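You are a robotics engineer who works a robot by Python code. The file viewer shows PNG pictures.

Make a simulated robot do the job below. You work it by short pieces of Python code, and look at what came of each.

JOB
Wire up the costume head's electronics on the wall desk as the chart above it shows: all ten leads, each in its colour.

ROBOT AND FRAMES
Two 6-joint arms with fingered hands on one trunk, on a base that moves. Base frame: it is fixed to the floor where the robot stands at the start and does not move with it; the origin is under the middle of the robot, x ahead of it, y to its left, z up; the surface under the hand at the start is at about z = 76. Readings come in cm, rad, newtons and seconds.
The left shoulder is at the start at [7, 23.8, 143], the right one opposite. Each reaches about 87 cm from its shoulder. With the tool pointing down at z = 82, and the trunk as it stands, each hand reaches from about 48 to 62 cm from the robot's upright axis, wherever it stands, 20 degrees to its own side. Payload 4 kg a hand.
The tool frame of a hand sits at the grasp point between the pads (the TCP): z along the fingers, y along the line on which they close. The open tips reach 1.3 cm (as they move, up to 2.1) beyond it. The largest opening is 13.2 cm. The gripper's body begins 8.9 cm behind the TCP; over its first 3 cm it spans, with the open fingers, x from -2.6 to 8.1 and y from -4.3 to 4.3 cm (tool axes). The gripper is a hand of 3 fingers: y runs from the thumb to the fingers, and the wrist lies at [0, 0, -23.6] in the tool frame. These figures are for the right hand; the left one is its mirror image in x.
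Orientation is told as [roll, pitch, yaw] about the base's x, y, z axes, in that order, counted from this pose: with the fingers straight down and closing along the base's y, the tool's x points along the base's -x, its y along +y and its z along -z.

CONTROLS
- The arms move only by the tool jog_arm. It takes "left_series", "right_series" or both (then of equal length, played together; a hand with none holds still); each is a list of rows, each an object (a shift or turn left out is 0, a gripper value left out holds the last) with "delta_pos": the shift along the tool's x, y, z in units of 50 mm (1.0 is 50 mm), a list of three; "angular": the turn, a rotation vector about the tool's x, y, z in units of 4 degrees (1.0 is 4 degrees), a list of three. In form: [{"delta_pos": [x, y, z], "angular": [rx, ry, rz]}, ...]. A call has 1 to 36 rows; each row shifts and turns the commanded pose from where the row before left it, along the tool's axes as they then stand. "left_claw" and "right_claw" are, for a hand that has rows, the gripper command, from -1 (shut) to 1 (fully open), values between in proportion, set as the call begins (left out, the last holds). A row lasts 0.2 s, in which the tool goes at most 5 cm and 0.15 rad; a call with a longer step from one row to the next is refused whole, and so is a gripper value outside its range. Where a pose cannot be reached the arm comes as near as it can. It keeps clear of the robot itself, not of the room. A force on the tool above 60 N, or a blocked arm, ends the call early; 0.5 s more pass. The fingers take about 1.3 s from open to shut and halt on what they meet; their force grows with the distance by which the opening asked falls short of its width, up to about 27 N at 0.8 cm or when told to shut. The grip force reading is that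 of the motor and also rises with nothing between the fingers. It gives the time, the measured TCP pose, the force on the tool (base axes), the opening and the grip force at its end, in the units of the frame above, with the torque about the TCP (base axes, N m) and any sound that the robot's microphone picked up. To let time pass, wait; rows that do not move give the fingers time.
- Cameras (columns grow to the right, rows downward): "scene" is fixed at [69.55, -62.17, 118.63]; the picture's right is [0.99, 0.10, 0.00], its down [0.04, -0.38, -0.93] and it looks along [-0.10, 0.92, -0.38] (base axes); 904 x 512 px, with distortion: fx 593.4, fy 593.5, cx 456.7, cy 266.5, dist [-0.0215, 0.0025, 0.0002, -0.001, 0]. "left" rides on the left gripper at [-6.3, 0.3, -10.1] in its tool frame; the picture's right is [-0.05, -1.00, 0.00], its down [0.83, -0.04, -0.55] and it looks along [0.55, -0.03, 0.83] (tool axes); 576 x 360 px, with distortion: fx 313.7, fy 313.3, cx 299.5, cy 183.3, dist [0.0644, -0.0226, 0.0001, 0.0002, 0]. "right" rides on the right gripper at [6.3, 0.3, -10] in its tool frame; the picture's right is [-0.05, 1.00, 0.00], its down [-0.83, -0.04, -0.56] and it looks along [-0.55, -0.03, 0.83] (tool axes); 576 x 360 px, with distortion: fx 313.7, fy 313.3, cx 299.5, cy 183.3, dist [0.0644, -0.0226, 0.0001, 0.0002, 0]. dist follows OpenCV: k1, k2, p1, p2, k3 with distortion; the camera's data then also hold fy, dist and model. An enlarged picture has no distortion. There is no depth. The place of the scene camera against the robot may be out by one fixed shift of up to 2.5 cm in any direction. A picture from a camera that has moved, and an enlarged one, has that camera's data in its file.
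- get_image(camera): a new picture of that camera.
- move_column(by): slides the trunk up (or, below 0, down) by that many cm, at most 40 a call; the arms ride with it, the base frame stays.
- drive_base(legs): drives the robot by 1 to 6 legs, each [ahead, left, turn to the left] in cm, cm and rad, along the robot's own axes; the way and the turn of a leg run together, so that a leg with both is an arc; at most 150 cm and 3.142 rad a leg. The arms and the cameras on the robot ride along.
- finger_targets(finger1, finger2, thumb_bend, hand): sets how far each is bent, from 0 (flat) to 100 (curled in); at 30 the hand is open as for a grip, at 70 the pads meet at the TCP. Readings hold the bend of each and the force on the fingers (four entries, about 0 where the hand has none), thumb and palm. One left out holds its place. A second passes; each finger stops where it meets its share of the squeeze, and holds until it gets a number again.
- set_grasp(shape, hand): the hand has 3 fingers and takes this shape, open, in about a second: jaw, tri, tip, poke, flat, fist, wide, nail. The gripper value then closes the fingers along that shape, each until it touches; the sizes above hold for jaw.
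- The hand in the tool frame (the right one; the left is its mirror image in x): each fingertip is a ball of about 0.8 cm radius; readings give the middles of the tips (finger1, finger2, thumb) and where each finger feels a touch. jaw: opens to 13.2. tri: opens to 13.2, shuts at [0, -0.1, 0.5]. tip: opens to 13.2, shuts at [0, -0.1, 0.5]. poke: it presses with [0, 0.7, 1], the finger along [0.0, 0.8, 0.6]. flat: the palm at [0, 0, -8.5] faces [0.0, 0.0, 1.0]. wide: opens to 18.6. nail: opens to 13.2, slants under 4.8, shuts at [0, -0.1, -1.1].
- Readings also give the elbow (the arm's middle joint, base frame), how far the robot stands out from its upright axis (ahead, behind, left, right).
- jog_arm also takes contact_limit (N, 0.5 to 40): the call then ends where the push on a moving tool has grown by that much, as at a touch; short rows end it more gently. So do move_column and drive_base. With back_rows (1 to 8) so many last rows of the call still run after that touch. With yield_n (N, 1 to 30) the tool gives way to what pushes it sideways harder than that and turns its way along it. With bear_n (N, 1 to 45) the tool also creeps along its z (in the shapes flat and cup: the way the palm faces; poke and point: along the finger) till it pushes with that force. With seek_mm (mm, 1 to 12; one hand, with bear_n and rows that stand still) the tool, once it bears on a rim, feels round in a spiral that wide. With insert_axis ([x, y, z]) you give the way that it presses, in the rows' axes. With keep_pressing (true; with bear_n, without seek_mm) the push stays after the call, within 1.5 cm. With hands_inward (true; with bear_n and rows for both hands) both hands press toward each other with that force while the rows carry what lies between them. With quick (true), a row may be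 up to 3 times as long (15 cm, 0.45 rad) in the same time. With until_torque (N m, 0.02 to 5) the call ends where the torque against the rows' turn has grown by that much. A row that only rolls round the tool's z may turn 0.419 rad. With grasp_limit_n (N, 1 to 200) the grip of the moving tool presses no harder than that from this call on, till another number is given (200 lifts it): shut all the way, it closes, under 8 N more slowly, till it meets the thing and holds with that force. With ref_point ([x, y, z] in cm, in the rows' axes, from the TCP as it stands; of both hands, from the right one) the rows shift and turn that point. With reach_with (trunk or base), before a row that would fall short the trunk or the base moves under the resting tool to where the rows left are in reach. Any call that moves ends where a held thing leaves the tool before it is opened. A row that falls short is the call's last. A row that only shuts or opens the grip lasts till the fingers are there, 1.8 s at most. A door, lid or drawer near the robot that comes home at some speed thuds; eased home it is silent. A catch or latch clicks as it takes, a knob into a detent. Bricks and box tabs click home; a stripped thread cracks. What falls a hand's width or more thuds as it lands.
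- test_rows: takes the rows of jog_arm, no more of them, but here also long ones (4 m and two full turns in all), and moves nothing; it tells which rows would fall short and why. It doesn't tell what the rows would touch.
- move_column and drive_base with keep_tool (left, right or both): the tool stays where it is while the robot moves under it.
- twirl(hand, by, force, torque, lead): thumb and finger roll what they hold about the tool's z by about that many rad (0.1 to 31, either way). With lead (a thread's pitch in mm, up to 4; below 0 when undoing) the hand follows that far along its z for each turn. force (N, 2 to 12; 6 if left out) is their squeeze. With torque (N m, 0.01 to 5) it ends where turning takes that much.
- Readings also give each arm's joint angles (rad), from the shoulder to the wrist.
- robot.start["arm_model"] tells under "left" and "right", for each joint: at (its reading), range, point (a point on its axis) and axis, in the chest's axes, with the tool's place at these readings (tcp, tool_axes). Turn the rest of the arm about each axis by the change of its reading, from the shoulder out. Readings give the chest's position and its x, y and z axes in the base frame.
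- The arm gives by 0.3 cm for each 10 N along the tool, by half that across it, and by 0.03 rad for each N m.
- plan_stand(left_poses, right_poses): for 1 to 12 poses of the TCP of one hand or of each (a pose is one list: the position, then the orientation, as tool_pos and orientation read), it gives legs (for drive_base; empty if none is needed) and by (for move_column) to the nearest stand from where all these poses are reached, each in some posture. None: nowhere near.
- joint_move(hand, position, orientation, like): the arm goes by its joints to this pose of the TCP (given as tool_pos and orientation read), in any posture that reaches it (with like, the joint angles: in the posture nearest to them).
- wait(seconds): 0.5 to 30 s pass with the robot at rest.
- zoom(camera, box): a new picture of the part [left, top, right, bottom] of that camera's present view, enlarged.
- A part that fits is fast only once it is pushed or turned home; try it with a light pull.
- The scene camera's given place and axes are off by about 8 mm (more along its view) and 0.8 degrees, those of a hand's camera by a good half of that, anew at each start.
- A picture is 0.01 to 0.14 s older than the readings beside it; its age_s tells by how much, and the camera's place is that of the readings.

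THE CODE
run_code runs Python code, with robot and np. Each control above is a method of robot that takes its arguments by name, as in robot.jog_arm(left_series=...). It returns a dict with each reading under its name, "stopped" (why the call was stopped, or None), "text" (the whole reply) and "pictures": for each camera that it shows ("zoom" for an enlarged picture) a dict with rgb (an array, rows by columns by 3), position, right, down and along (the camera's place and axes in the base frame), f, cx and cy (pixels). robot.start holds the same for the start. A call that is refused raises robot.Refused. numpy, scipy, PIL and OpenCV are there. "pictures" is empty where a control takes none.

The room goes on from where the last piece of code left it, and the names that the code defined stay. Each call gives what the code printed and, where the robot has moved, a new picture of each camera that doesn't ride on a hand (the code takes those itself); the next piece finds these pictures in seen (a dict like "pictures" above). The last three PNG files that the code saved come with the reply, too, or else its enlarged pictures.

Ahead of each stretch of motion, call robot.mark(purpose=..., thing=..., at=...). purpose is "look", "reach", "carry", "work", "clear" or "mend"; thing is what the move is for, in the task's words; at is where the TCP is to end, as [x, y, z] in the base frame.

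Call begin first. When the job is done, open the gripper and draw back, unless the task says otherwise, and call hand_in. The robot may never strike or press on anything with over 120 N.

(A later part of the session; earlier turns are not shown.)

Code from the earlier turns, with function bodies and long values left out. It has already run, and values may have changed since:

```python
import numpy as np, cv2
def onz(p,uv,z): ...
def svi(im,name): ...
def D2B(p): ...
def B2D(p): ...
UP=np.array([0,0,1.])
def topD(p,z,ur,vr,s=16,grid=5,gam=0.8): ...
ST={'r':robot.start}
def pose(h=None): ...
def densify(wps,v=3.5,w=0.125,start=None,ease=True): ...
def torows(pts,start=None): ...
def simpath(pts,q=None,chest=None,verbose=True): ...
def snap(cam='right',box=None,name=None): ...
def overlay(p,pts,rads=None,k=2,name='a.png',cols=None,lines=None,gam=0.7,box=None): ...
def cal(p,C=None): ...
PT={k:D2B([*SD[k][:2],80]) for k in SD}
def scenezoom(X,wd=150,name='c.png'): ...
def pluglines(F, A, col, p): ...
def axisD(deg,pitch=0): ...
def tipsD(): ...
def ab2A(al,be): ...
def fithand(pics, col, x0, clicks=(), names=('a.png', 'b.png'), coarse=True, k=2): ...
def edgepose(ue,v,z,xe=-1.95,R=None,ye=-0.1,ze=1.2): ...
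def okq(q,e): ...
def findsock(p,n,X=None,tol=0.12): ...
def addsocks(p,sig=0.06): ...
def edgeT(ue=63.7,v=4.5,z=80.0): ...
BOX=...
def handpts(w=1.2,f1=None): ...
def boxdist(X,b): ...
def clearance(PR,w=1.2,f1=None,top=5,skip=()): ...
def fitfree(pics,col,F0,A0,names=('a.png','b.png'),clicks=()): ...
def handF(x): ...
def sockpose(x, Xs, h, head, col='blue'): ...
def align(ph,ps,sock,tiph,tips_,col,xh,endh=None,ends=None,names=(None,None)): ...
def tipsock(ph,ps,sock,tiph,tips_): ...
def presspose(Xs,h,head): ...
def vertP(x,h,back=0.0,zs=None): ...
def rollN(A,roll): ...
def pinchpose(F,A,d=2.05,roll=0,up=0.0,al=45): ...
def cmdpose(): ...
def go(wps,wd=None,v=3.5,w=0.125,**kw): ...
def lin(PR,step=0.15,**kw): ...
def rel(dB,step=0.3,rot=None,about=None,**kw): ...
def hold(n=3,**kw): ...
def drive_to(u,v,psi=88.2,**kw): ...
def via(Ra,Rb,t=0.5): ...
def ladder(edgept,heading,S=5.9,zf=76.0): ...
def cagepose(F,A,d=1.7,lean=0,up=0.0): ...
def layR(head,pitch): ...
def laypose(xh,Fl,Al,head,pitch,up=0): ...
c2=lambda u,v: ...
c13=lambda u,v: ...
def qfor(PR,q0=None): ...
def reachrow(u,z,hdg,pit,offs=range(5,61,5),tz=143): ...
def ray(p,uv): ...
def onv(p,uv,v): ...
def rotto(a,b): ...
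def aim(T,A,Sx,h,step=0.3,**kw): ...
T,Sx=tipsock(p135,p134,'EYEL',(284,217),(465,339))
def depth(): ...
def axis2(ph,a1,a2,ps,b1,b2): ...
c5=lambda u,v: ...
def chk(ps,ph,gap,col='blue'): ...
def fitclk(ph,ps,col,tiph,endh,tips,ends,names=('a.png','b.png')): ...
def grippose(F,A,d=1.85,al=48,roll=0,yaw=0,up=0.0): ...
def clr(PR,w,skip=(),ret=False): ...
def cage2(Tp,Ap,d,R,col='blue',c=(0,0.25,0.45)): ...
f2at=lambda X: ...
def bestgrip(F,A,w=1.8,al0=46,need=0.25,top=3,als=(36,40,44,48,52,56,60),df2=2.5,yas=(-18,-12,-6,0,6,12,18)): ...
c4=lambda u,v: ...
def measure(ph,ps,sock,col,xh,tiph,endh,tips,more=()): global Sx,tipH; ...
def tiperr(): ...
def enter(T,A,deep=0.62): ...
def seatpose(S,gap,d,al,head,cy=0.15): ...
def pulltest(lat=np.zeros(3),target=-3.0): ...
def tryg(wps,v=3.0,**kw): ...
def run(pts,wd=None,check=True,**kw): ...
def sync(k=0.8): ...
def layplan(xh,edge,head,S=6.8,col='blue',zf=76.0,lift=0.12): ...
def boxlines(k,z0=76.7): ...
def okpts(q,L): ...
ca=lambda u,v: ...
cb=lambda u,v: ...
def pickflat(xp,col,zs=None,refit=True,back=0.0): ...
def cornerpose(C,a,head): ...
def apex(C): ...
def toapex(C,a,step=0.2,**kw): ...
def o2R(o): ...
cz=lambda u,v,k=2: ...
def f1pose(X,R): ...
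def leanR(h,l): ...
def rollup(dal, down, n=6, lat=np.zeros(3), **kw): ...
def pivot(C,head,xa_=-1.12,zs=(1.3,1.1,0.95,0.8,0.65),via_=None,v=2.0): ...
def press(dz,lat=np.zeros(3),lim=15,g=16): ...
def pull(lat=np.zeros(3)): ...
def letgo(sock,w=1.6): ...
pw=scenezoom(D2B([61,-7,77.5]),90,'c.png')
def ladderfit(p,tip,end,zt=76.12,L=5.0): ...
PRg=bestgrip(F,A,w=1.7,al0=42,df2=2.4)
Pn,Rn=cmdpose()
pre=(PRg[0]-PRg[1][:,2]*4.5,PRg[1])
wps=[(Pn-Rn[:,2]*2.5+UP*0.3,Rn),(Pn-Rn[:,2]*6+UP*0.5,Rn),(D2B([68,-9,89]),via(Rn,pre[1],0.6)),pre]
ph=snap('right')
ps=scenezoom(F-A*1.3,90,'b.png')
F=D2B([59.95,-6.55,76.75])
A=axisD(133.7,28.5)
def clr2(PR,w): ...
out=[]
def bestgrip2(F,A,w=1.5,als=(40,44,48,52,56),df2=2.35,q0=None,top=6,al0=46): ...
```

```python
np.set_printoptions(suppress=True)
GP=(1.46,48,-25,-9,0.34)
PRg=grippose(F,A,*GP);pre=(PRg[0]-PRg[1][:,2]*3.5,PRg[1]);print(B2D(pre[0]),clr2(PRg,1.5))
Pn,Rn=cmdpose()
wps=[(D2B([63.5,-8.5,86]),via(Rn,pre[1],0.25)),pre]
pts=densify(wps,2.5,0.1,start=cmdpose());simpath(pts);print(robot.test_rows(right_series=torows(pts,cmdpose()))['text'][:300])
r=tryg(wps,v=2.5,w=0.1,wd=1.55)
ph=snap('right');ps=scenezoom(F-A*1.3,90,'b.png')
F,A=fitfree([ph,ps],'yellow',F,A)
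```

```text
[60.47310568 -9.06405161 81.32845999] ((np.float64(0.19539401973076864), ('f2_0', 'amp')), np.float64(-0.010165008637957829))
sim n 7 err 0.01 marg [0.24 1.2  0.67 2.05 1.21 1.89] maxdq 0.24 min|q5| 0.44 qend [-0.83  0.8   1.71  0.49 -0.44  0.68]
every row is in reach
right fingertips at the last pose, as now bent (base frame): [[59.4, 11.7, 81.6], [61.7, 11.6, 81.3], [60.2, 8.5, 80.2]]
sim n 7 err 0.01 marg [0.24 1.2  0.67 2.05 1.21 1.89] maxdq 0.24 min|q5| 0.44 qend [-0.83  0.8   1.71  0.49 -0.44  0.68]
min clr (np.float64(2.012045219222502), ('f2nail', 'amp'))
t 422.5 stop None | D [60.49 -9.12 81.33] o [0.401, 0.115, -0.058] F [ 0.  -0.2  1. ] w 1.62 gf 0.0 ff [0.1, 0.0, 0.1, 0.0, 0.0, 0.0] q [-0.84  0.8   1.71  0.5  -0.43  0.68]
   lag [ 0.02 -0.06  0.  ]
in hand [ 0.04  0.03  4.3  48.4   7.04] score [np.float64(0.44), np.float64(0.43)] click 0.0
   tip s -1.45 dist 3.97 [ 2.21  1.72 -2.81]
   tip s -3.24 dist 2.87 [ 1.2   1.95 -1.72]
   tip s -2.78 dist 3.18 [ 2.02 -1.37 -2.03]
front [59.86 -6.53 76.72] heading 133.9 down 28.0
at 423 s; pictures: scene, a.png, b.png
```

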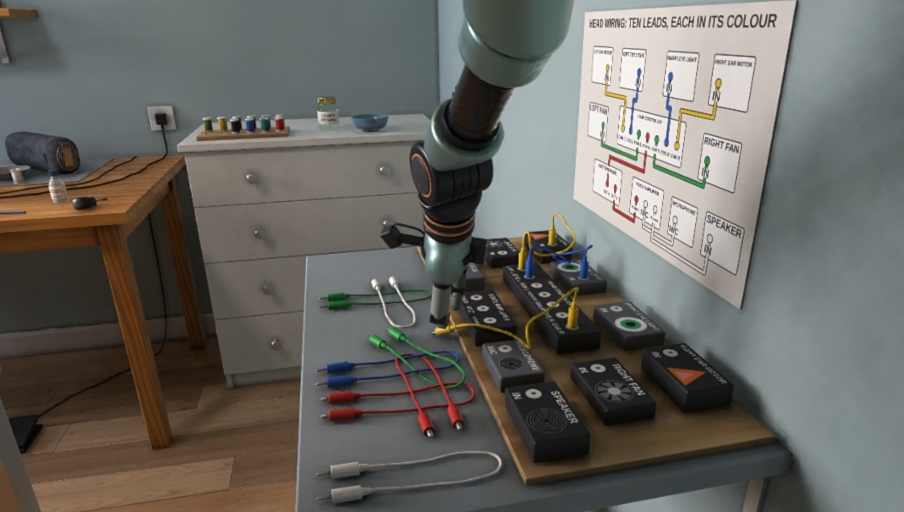

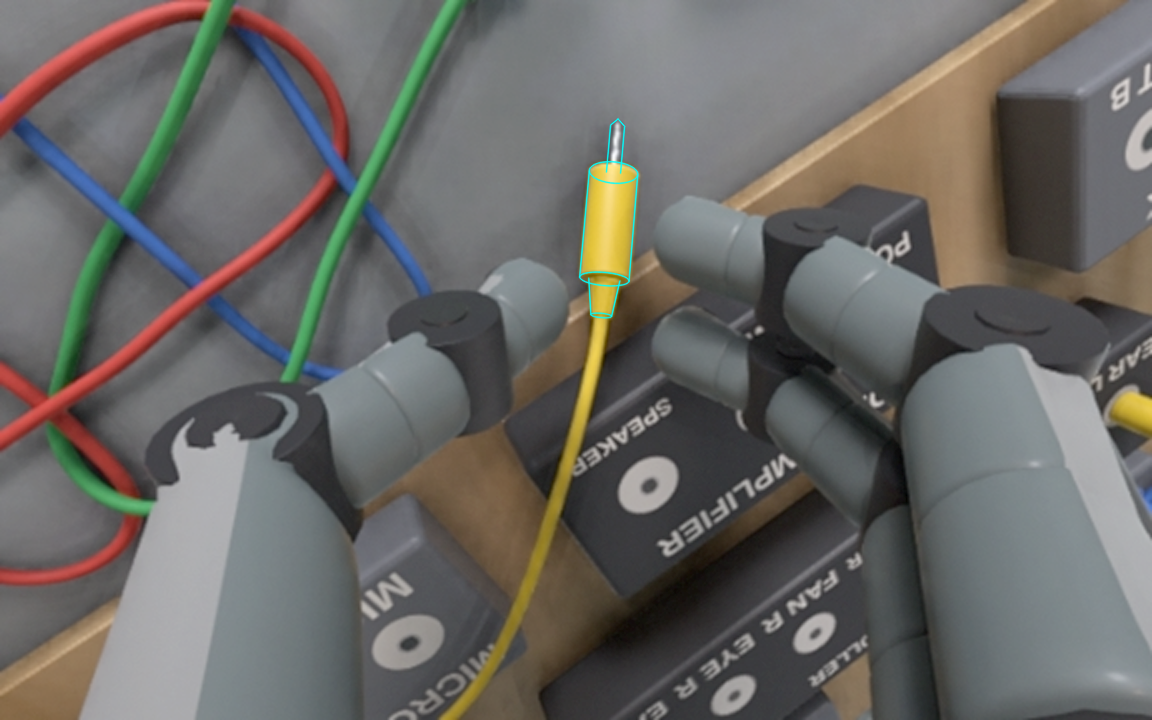

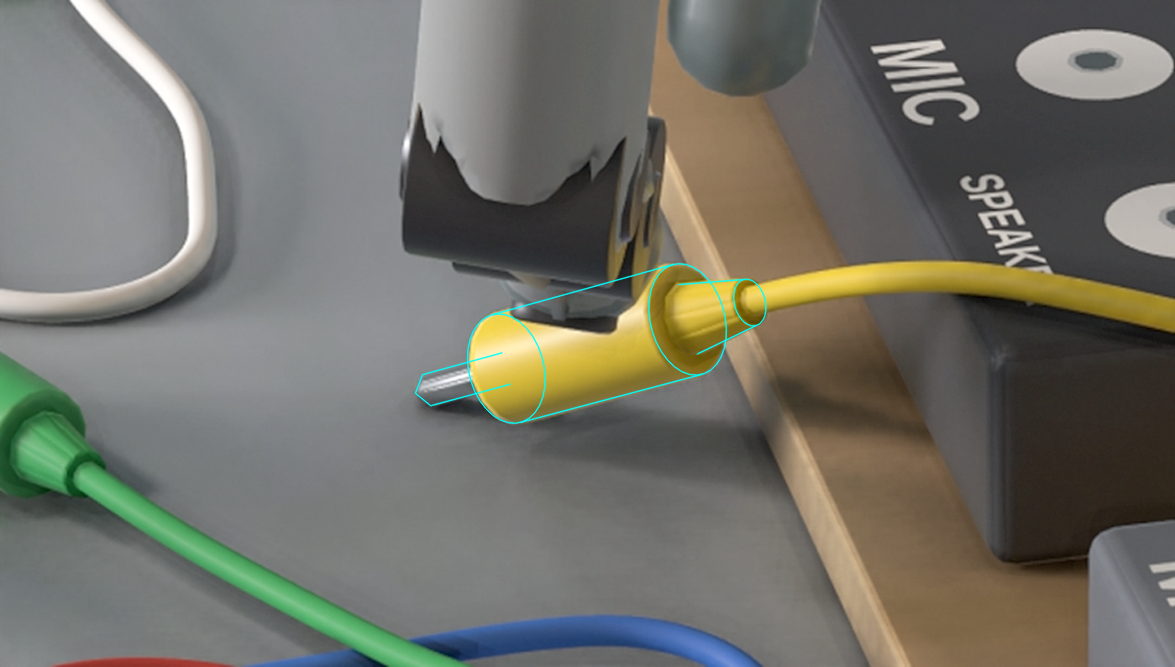

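```python
def goin(F,A,GP,col,close=True):
    PRg=grippose(F,A,*GP);z=PRg[1][:,2];Pn,Rn=pose();s0=(PRg[0]-Pn)@z
    off=(cmdpose()[0]-Pn)*0.5
    r=run([(PRg[0]+off-z*s,PRg[1]) for s in [t for t in (3.0,2.4,1.8,1.25,0.8,0.45,0.2,0) if t<s0-0.2]],contact_limit=4)
    P,R=pose();print('err tool',(R.T@(P-PRg[0])).round(2))
    ph=snap('right');ps=scenezoom(F-A*1.3,90,'b.png')
    F2,A2=fitfree([ph,ps],col,F,A);return F2,A2
F2,A2=goin(F,A,GP,'yellow')
```

```text
t 424.6 stop None | D [60.68 -7.75 78.09] o [0.413, 0.128, -0.051] F [0.4 0.1 2.3] w 1.62 gf 0.0 ff [0.0, 0.0, 0.1, 0.0, 1.6, 0.1] q [-0.7   0.68  1.56  0.64 -0.43  0.39]
   lag [ 0.14 -0.15 -0.  ]
err tool [-0.17 -0.07 -0.05]
in hand [-0.13  0.04  0.75 49.17  7.49] score [np.float64(0.48), np.float64(0.15)] click 0.0
   tip s 1.04 dist 1.73 [ 0.52  1.4  -0.88]
   tip s -0.77 dist 1.72 [-0.46  1.65  0.21]
   tip s -0.32 dist 1.58 [ 0.37 -1.53 -0.12]
front [59.91 -6.56 76.84] heading 134.1 down 26.2
at 425 s; pictures: scene, a.png, b.png
```

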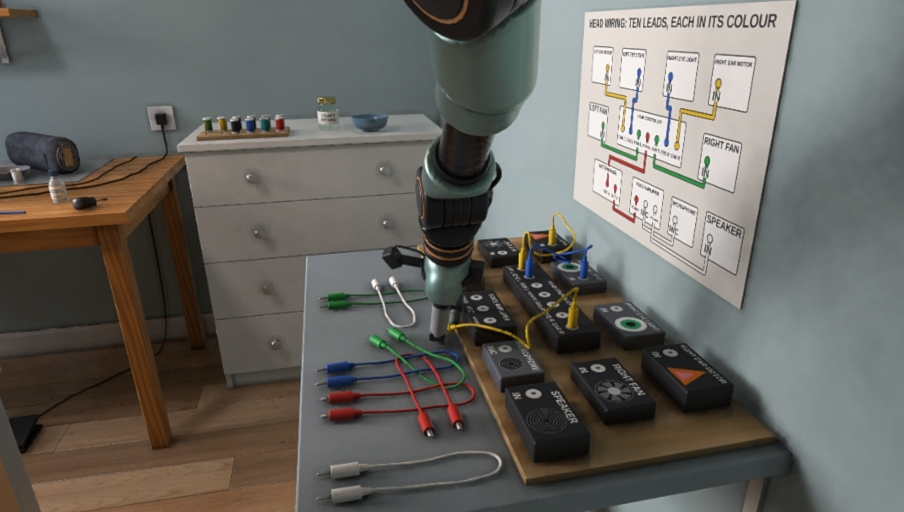

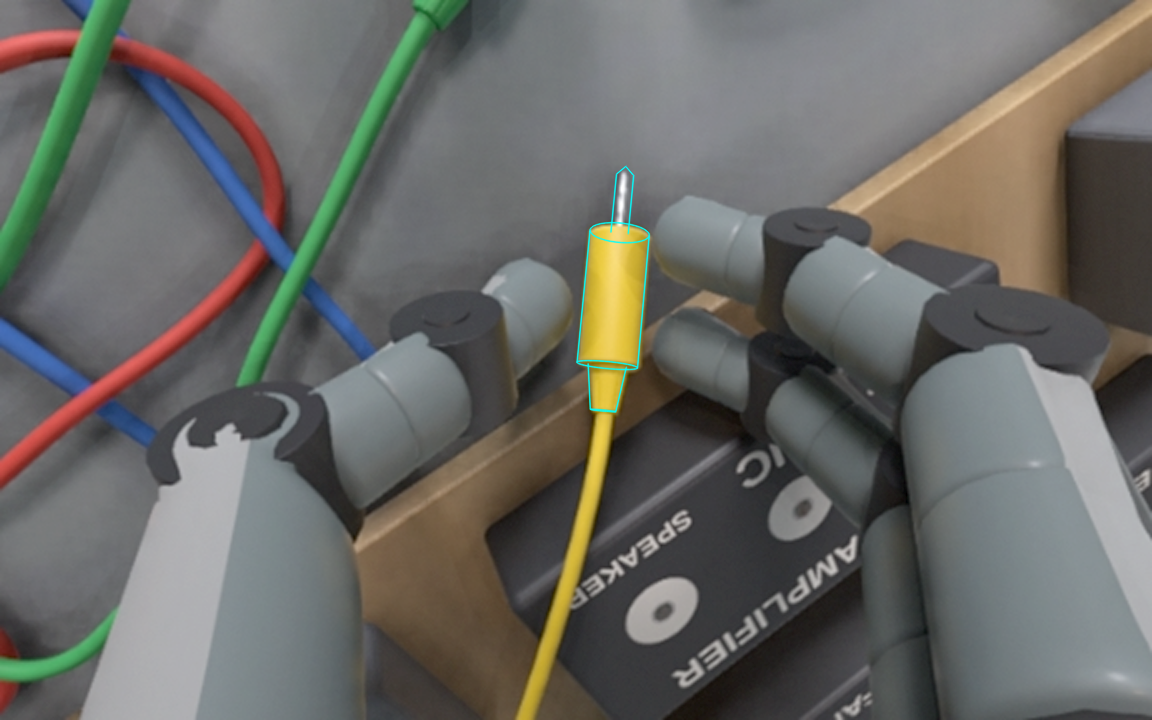

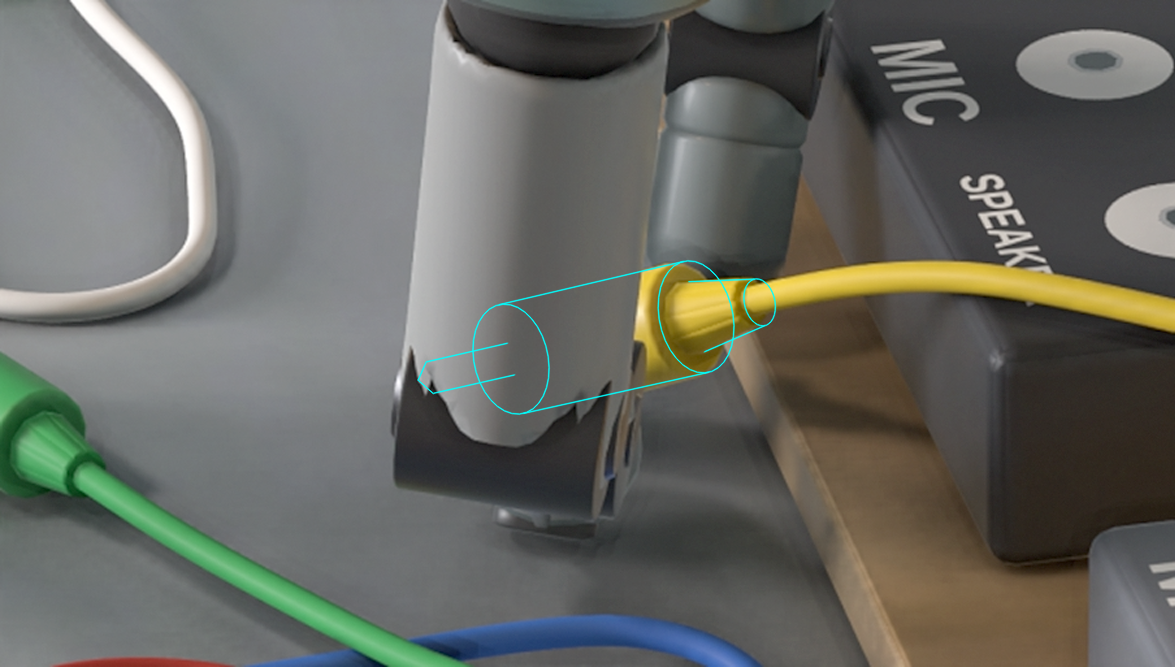

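```python
Pn,Rn=cmdpose()
r=run([(Pn+UP*0.04,Rn)],wd=0,grasp_limit_n=5)
r=hold(1,right_claw=-1,grasp_limit_n=5)
print(ST['r']['right_fingertips'],ST['r'].get('right_touch'))
if ST['r']['right_finger forces'][1]>0.6:
    PRs=sockpose(np.array([-0.15,0.1,0.8,44,8]),PT['rear'],2.3,-10,'yellow');print(B2D(PRs[0]),qfor(PRs))
    robot.mark(purpose='carry',thing='other plug of the second yellow lead to the right ear motor',at=PRs[0].round(1).tolist())
    Pn,Rn=cmdpose()
    r=tryg([(Pn-Rn[:,2]*1.5+UP*0.5,Rn),(D2B([61.5,-10,83.5]),via(Rn,PRs[1],0.3))],v=1.5)
    print(ST['r']['right_fingertips'],ST['r'].get('right_touch'))
ph=snap('right');ps=scenezoom(pose()[0]+D2B([3,0,0]),160,'b.png')
xh=fithand([ph,ps],'yellow',np.array([-0.13,0.08,0.78,46,7]))
```

```text
t 425.7 stop None | D [60.55 -7.7  77.93] o [0.412, 0.125, -0.047] F [-0.4  0.4  0.4] w 0.66 gf 4.5 ff [1.5, 2.4, 0.0, 0.0, 3.7, 0.1] q [-0.7   0.68  1.56  0.64 -0.43  0.39]
   lag [ 0.02 -0.1  -0.2 ]
t 426.0 stop None | D [60.55 -7.71 77.94] o [0.412, 0.125, -0.047] F [-0.2 -0.2  0.4] w 0.6 gf 5.0 ff [1.9, 2.7, 0.1, 0.0, 4.2, 0.0] q [-0.7   0.68  1.56  0.64 -0.43  0.39]
[[1.23, 0.94, 0.45], [-1.23, 0.99, 0.52], [-0.02, -1.34, 0.36]] [[0.68, 0.79, 1.3], [-0.88, 0.46, 0.4], [-0.19, -0.55, 0.49]]
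[ 84.41109518 -24.5021244   84.03320288] (array([-0.79807763,  0.86614803,  1.412042  , -0.01891851, -0.95992582,
        0.49731772]), np.float64(0.000708325637584062), np.float64(0.3538423740417589))
sim n 6 err 0.01 marg [0.36 1.09 0.66 2.25 1.15 2.3 ] maxdq 0.15 min|q5| 0.44 qend [-0.79  0.78  1.86  0.26 -0.86  0.7 ]
min clr (np.float64(1.4739577990592558), ('f2_0', 'amp'))
t 427.8 stop None | D [ 61.65 -10.16  83.64] o [0.284, -0.163, 0.021] F [-0.3 -0.1  0.8] w 0.62 gf 3.5 ff [0.6, 2.4, 0.1, 0.0, 2.9, 0.0] q [-0.81  0.81  1.87  0.26 -0.84  0.73]
   lag [ 0.15 -0.16  0.14]
[[1.22, 0.94, 0.41], [-1.23, 0.99, 0.52], [-0.02, -1.34, 0.36]] [[0.71, 0.73, 1.31], [-0.93, 0.51, 0.43], [-0.25, -0.58, 0.52]]
in hand [-0.11  0.08  0.81 42.51  8.28] score [np.float64(0.37), np.float64(0.16)] click 0.0
   tip s 0.72 dist 1.46 [ 0.84  0.75 -0.92]
   tip s -0.83 dist 1.22 [-0.57  1.03  0.32]
   tip s -0.47 dist 1.42 [ 0.4  -1.36 -0.1 ]
at 428 s; pictures: scene, a.png, b.png
```

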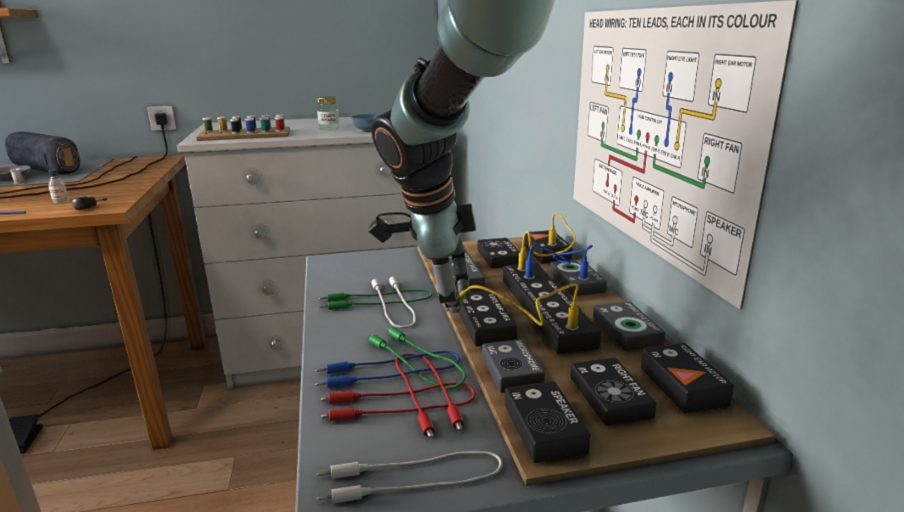

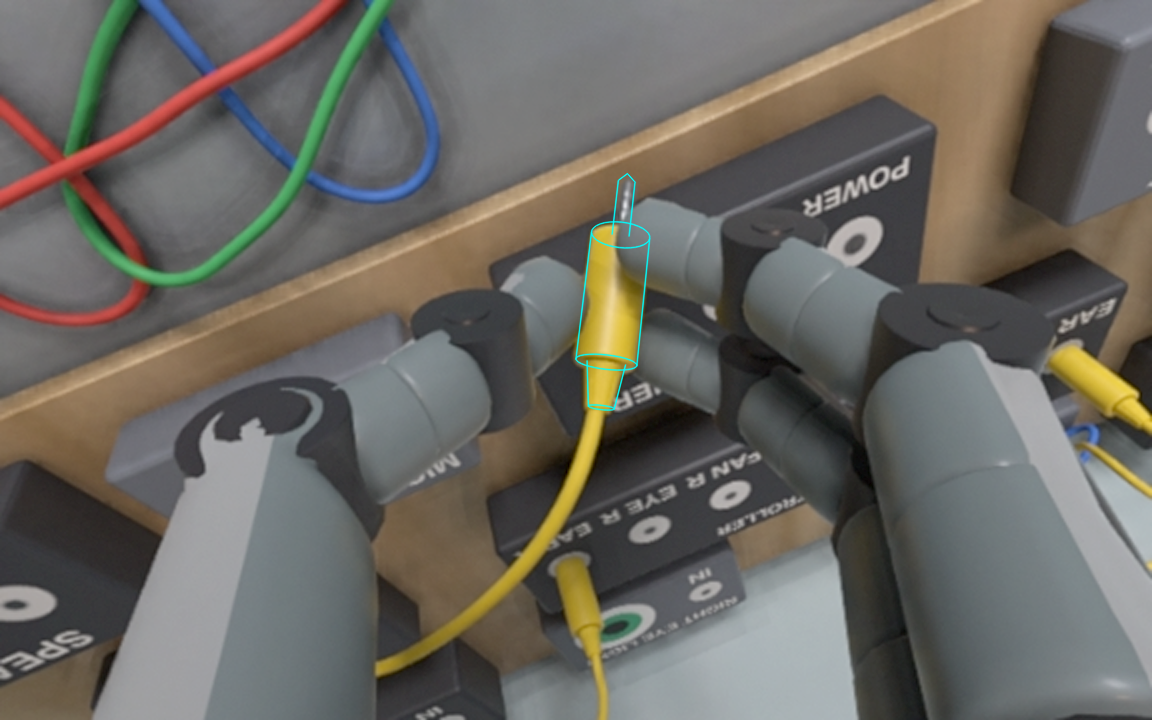

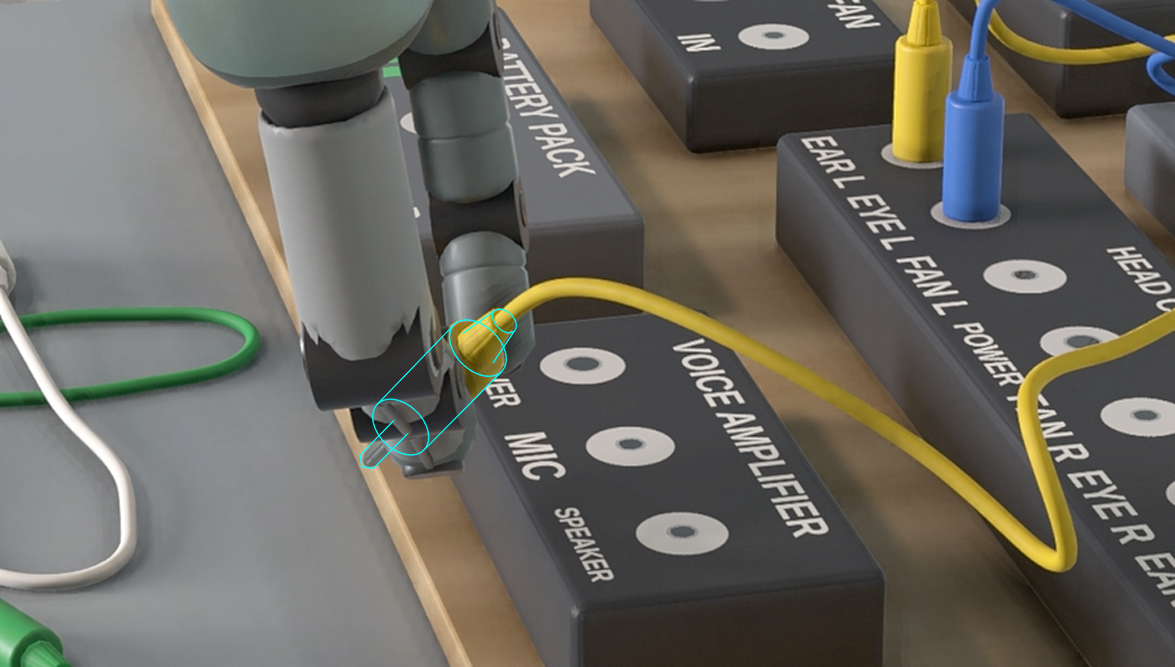

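```python
for head in (-80,-60,-40,-20):
    PR=sockpose(xh,PT['rear'],2.3,head,'yellow');q,e,m=qfor(PR);print(head,q.round(2),round(e,2),round(m,2),clr(sockpose(xh,PT['rear'],0.8,head,'yellow'),0.8,ret=True))
PRs=sockpose(xh,PT['rear'],2.3,-60,'yellow');Rm1=sockpose(xh,PT['rear'],2.3,-45,'yellow')[1]
Pn,Rn=cmdpose()
wps=[(D2B([66,-11,87.5]),via(Rn,Rm1,0.7)),(D2B([74,-13,91]),Rm1),(D2B([81.5,-18.5,90]),via(Rm1,PRs[1],0.7)),(PRs[0]+D2B([0,0.7,1.8]),PRs[1]),PRs]
pts=densify(wps,2.5,0.125,start=cmdpose());simpath(pts);print(robot.test_rows(right_series=torows(pts,cmdpose()))['text'][:200])
```

```text
-80 [ 0.16  0.78  0.39  0.35 -1.37  0.51] 0.01 0.35 (np.float64(0.49117267475966453), ('f1_0', 'rear'))
-60 [-0.26  0.82  0.95  0.4  -1.39  0.53] 0.0 0.62 (np.float64(0.49117267475966453), ('f1_0', 'rear'))
-40 [-0.51  0.85  1.22  0.3  -1.25  0.5 ] 0.0 0.64 (np.float64(0.49117267475966453), ('f1_0', 'rear'))
-20 [-0.72  0.88  1.38  0.13 -1.06  0.48] 0.0 0.43 (np.float64(0.49117267475966453), ('f1_0', 'rear'))
sim n 17 err 0.00 marg [0.39 1.04 0.63 2.38 0.23 2.3 ] maxdq 0.19 min|q5| 0.97 qend [-0.26  0.82  0.95  0.4  -1.39  0.53]
every row is in reach
right fingertips at the last pose, as now bent (base frame): [[87.8, 4.2, 82.7], [89.5, 3.5, 84.3], [87.4, 2.1, 83.9]]
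at 428 s; pictures: scene
```

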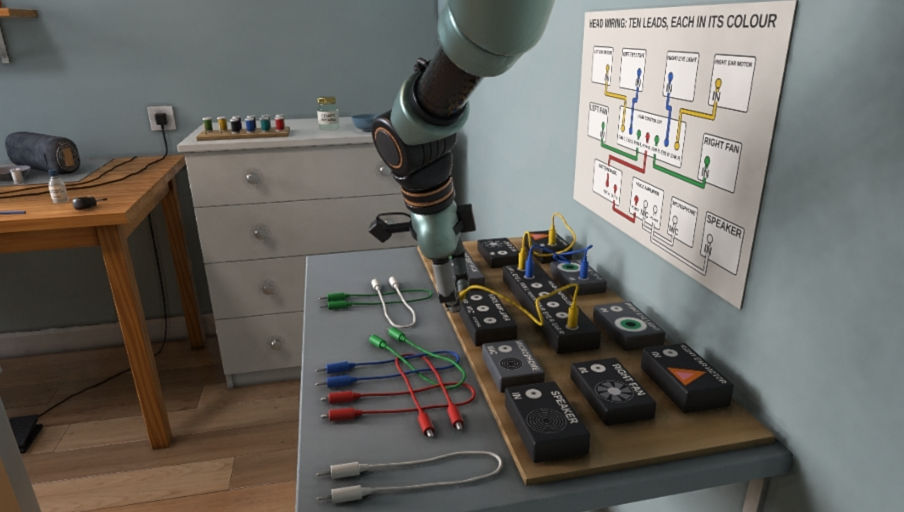

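```python
PRs=sockpose(xh,PT['rear'],2.3,-74,'yellow')
wps=[(D2B([66,-11,87.5]),via(Rn,Rm1,0.7)),(D2B([74,-13,91]),Rm1),(D2B([81.5,-18.5,90]),via(Rm1,PRs[1],0.7)),(PRs[0]+D2B([0,0.7,1.8]),PRs[1]),PRs]
r=tryg(wps,v=2.5)
print(ST['r']['right_fingertips'],ST['r'].get('right_touch'))
ph=snap('right',box=[220,30,412,230],name='a.png');ps=scenezoom(PT['rear']+UP*2.5,130,'b.png')
```

```text
sim n 17 err 0.01 marg [0.39 1.04 0.6  2.35 0.22 2.3 ] maxdq 0.19 min|q5| 0.97 qend [-0.02  0.8   0.64  0.4  -1.41  0.54]
min clr (np.float64(1.2071662987884593), ('f2_1', 'wall'))
t 431.8 stop None | D [ 84.7  -24.02  84.07] o [-0.2, -0.734, -0.684] F [-0.2 -0.6 -0.1] w 0.57 gf 3.1 ff [0.9, 2.5, 0.0, 0.0, 3.0, 0.1] q [-0.05  0.81  0.67  0.42 -1.42  0.54]
   lag [-0.1  -0.09 -0.01]
[[1.14, 0.77, 0.46], [-1.23, 0.99, 0.52], [-0.02, -1.34, 0.36]] [[0.74, 0.71, 1.29], [-0.94, 0.47, 0.35], [-0.22, -0.6, 0.51]]
at 432 s; pictures: scene, a.png, b.png
```

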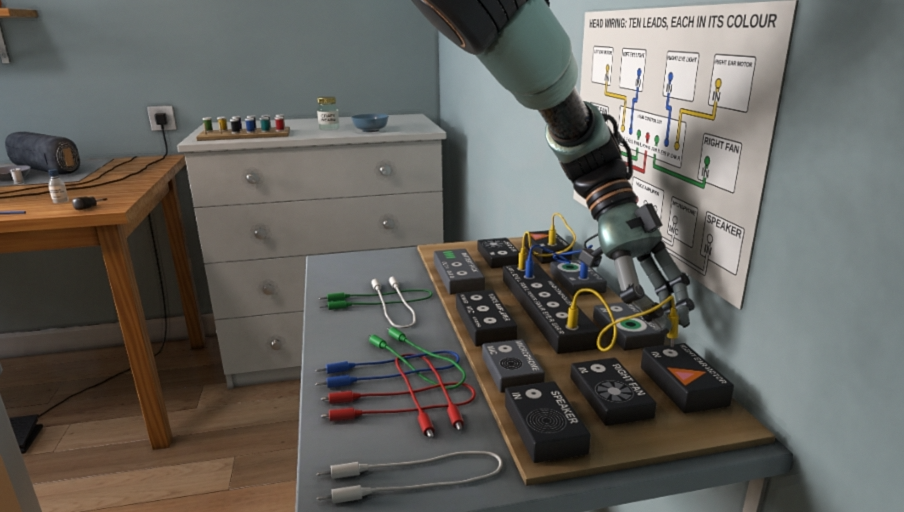

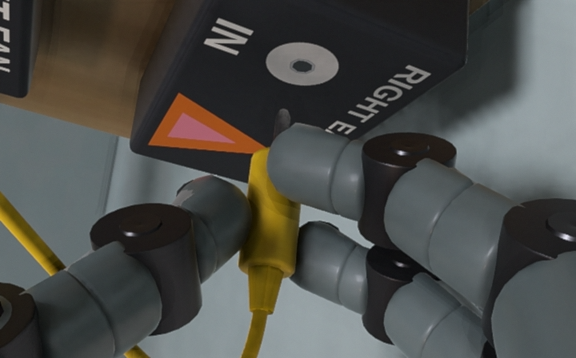

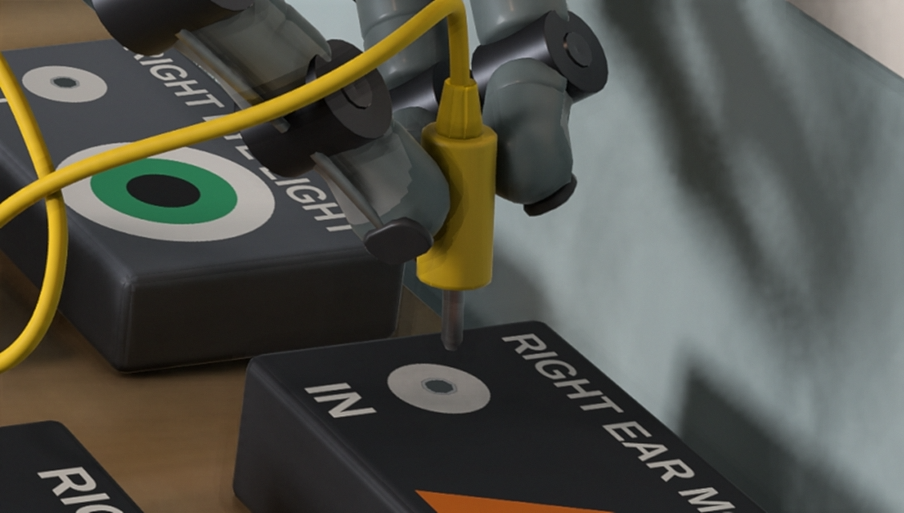

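```python
T,A,xh=measure(ph,ps,'rear','yellow',xh,(285,107),(261,312),(452,350),more=[(1,'end',(461,84))])
assert np.linalg.norm(B2D(T-Sx)[:2])<0.9 and A[2]<-0.97
robot.mark(purpose='work',thing='second yellow lead plug into the right ear motor',at=(pose()[0]-UP*2.3).round(1).tolist())
d=enter(T,A)
print(ST['r']['right_fingertips'],ST['r'].get('right_touch'),tipsD())
ph=snap('right');ps=scenezoom(PT['rear']+UP*1.5,130,'b.png');chk(ps,ph,1.4-d,'yellow')
```

```text
tip-socket [-0.13 -0.39  0.98] [[301.6, 64.8], [438.2, 387.8]]
in hand [-0.09  0.07  0.75 36.52  8.26] score [np.float64(0.32), np.float64(0.39)] click 0.153
   tip s 0.59 dist 1.32 [ 0.88  0.61 -0.76]
   tip s -0.72 dist 1.29 [-0.71  1.02  0.34]
   tip s -0.47 dist 1.39 [ 0.35 -1.35 -0.02]
axis [ 0.042 -0.097 -0.994] sock-PT [ 0.12  0.06 -0.01]
t 432.8 stop None | D [ 84.98 -23.86  83.66] o [-0.176, -0.628, -0.703] F [-0.6  0.3  0.7] w 0.57 gf 3.2 ff [0.6, 2.5, 0.0, 0.0, 3.0, 0.1] q [-0.12  0.85  0.71  0.58 -1.35  0.52]
   lag [-0.03  0.05  0.09]
   tip rel socket [0.01 0.1  0.49]
t 434.4 stop None | D [ 84.99 -23.91  82.65] o [-0.175, -0.629, -0.705] F [-0.3  0.4  3.2] w 0.63 gf 5.0 ff [1.3, 2.5, 0.1, 0.0, 3.8, 0.1] q [-0.05  0.82  0.61  0.53 -1.31  0.48]
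   lag [0.01 0.05 0.14]
   tip rel socket [ 0.03  0.04 -0.52]
[[1.14, 0.77, 0.46], [-1.23, 0.99, 0.52], [0.01, -1.2, 0.46]] [[0.74, 0.56, 1.24], [-0.7, 0.56, 0.4], [-0.21, -0.59, 0.35]] [[ 85.27 -23.07  81.5 ]
 [ 86.48 -24.64  82.82]
 [ 83.99 -24.69  82.45]]
at 434 s; pictures: scene, a.png, b.png
```

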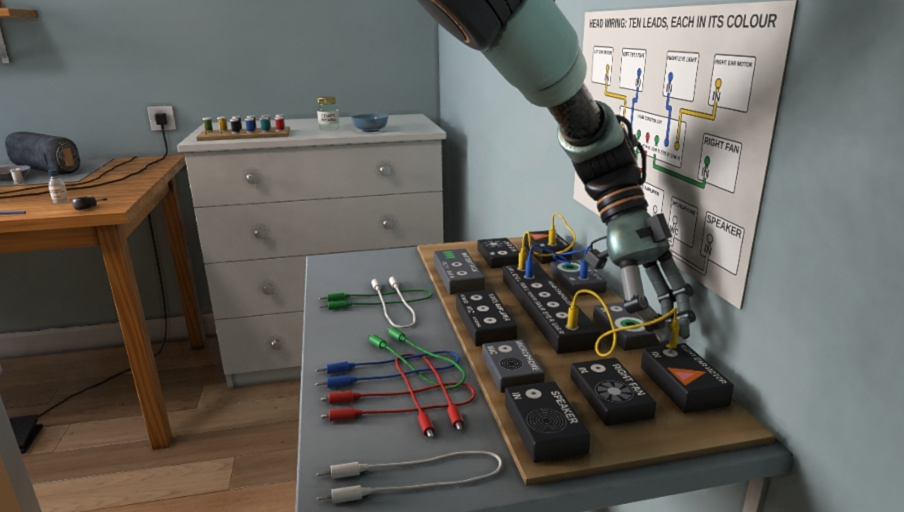

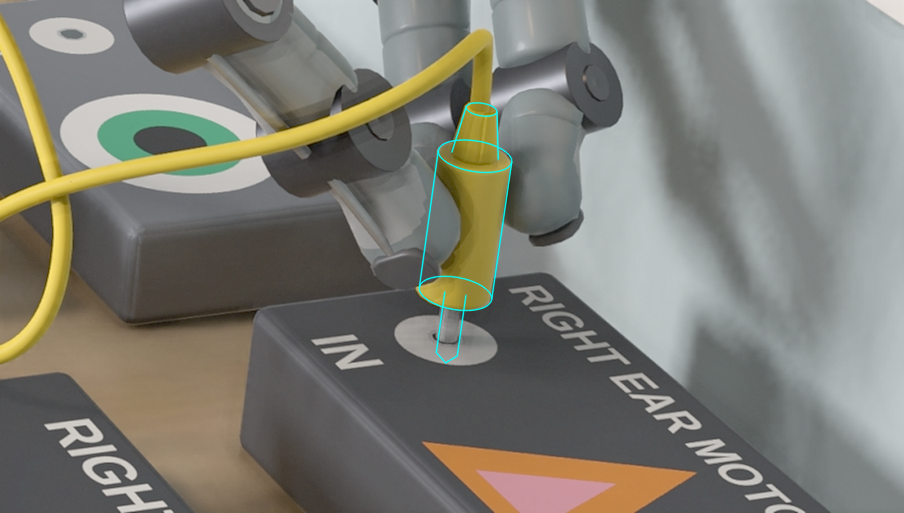

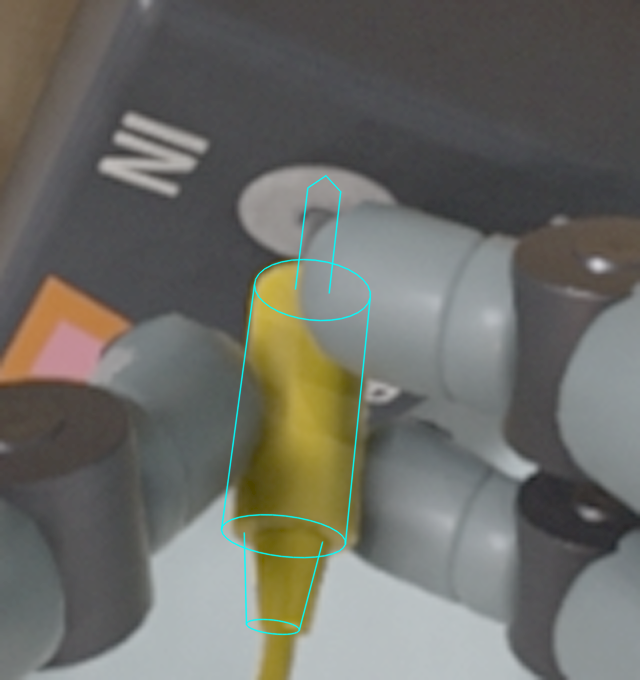

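```python
r=rollup(14,0.35,n=5,lat=D2B([-0.05,0,0]),wd=0,grasp_limit_n=8)
print(clr(pose(),0.6,ret=True),ST['r']['right_fingertips'],ST['r'].get('right_touch'),tipsD()[:,2]-Sx[2])
ph=snap('right');ps=scenezoom(PT['rear']+UP*1.5,130,'b.png');chk(ps,ph,0.7,'yellow')
if tipsD()[0,2]-Sx[2]>1.6 and ST['r']['right_finger forces'][1]>2.5 and np.linalg.norm(ST['r']['right_force'][:2])<3:
    r=press(1.4)
    ph=snap('right');ps=scenezoom(PT['rear']+UP*1.5,110,'c.png');q=cal(ps);overlay(q,[],lines=pluglines(Sx,-UP,'yellow',q),name='c.png',k=1.0,gam=0.55)
```

```text
[-0.34  0.94  0.83  0.94 -1.14  0.48]
t 435.8 stop None | D [ 84.95 -24.13  82.44] o [-0.1, -0.398, -0.74] F [-0.  -2.   3.7] w 0.49 gf 7.9 ff [0.1, 5.8, 0.1, 0.0, 6.3, 0.0] q [-0.36  0.95  0.84  0.95 -1.14  0.49]
   lag [ 0.01 -0.16  0.12]
(np.float64(0.5455414591251042), ('f1nail', 'rear')) [[1.19, 0.2, 0.18], [-1.23, 0.99, 0.52], [-0.03, -1.09, 0.35]] [None, [-0.79, 0.51, 0.4], [-0.23, -0.52, 0.41]] [1.91127602 2.46127602 2.34127602]
t 438.3 stop None | D [ 84.88 -24.09  81.66] o [-0.099, -0.4, -0.741] F [-2.2 -2.  14.6] w 0.43 gf 15.7 ff [0.0, 12.6, 0.1, 0.1, 17.6, 0.0] q [-0.29  0.91  0.77  0.91 -1.13  0.45]
   lag [-0.06 -0.11  0.74]
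[[1.28, -0.02, 0.15], [-1.23, 0.99, 0.52], [0.06, -0.82, 0.19]] [None, [-0.79, 0.77, 0.48], [-0.24, -0.32, 0.27]] [1.14127602 1.68127602 1.65127602]
at 438 s; pictures: scene, a.png, b.png, c.png
```

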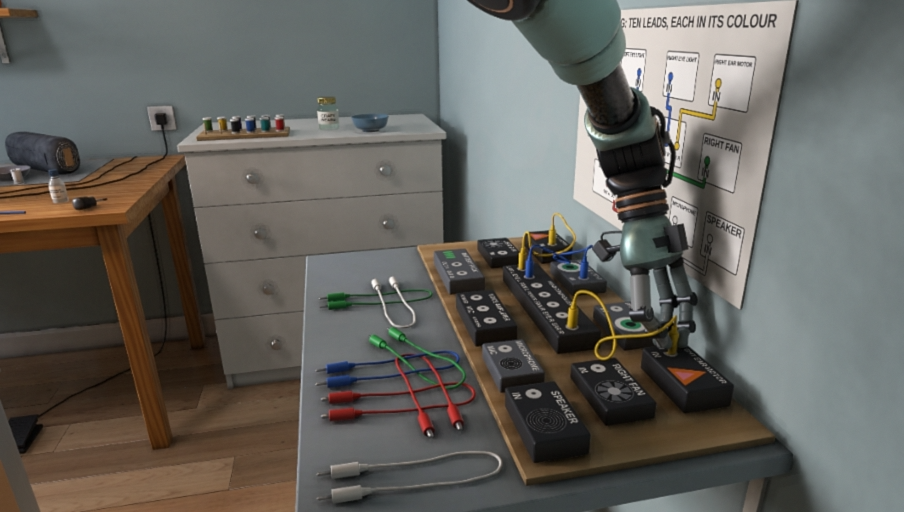

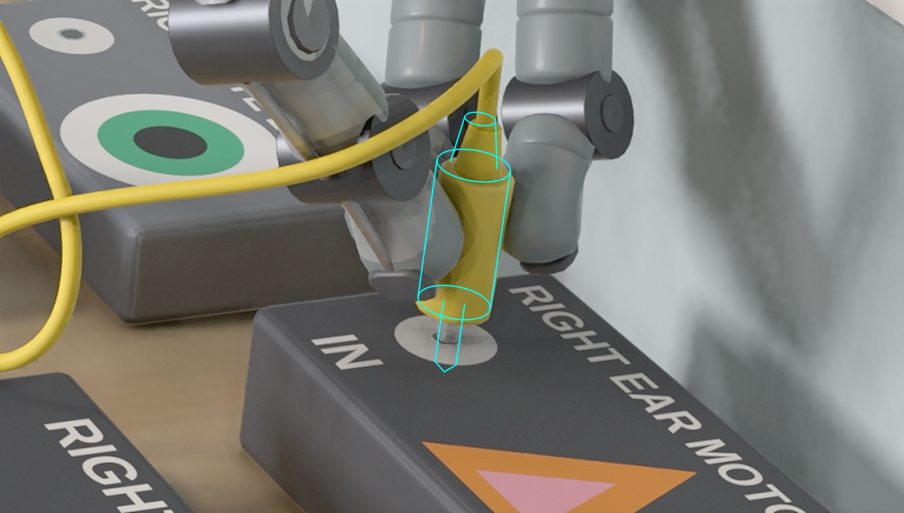

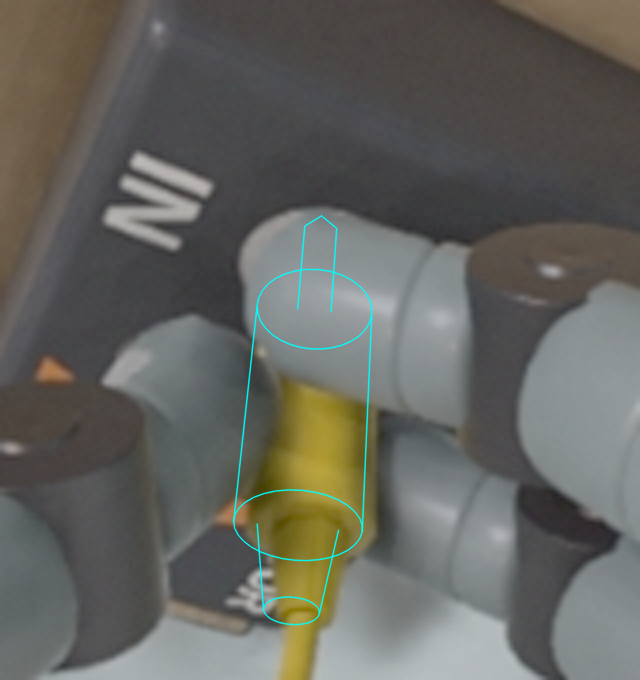

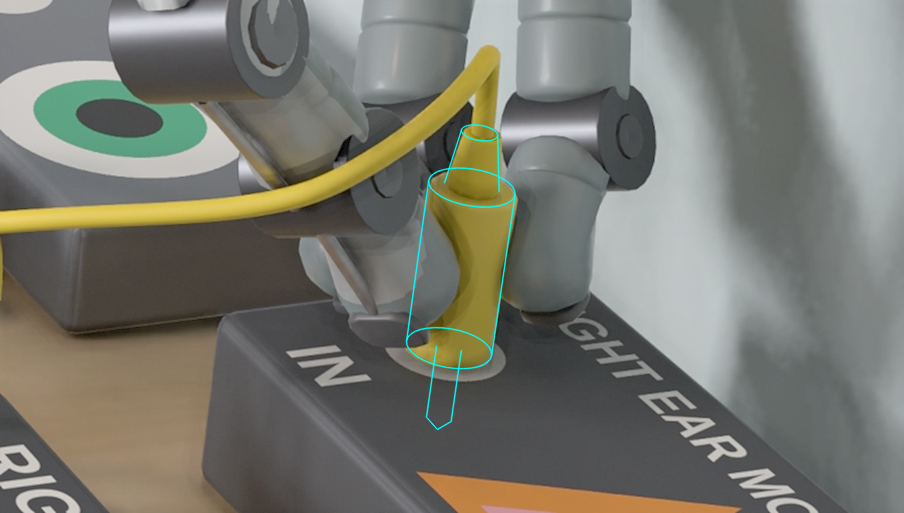

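```python
def pull(lat=np.zeros(3)):
    lag=pose()[0][2]-cmdpose()[0][2]
    rel(UP*(lag+0.28)+lat,step=0.3,wd=0,grasp_limit_n=9)
    if ST['r']['right_force'][2]>-1.8: rel(UP*0.18,step=0.2)
    return ST['r']['right_force'][2]
fz=pull(D2B([-0.05,0.05,0]))
ps=scenezoom(PT['rear']+UP*1.5,110,'b.png');q=cal(ps);overlay(q,[],lines=pluglines(Sx,-UP,'yellow',q),name='b.png',k=1.0,gam=0.55)
if fz<-1.5: letgo('rear');PT['rear']=Sx.copy()
pw=scenezoom(D2B([54,-16,76.5]),210,'c.png')
svi(topD(cal(pw),76.3,(42,64),(-30,0),s=32),'a.png')
```

```text
t 439.3 stop None | D [ 84.95 -23.89  81.8 ] o [-0.103, -0.392, -0.743] F [-1.7 -3.   0.5] w 0.21 gf 9.3 ff [0.0, 8.0, 0.1, 0.1, 9.3, 0.0] q [-0.33  0.93  0.81  0.94 -1.13  0.47]
   lag [ 0.07  0.03 -0.14]
t 439.9 stop None | D [ 84.88 -24.    81.92] o [-0.101, -0.391, -0.744] F [-0.3 -2.4 -4. ] w 0.16 gf 8.9 ff [0.0, 7.0, 0.0, 0.0, 8.2, 0.1] q [-0.34  0.94  0.82  0.95 -1.13  0.48]
   lag [-0.01 -0.08 -0.2 ]
t 440.9 stop None | D [ 84.86 -23.84  81.96] o [-0.101, -0.39, -0.742] F [1.3 1.4 0.9] w 1.64 gf 0.1 ff [0.8, 0.0, 0.0, 0.1, 0.0, 0.1] q [-0.33  0.93  0.82  0.94 -1.13  0.48]
   lag [-0.03  0.09 -0.01]
at 441 s; pictures: scene, b.png, c.png, a.png
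```

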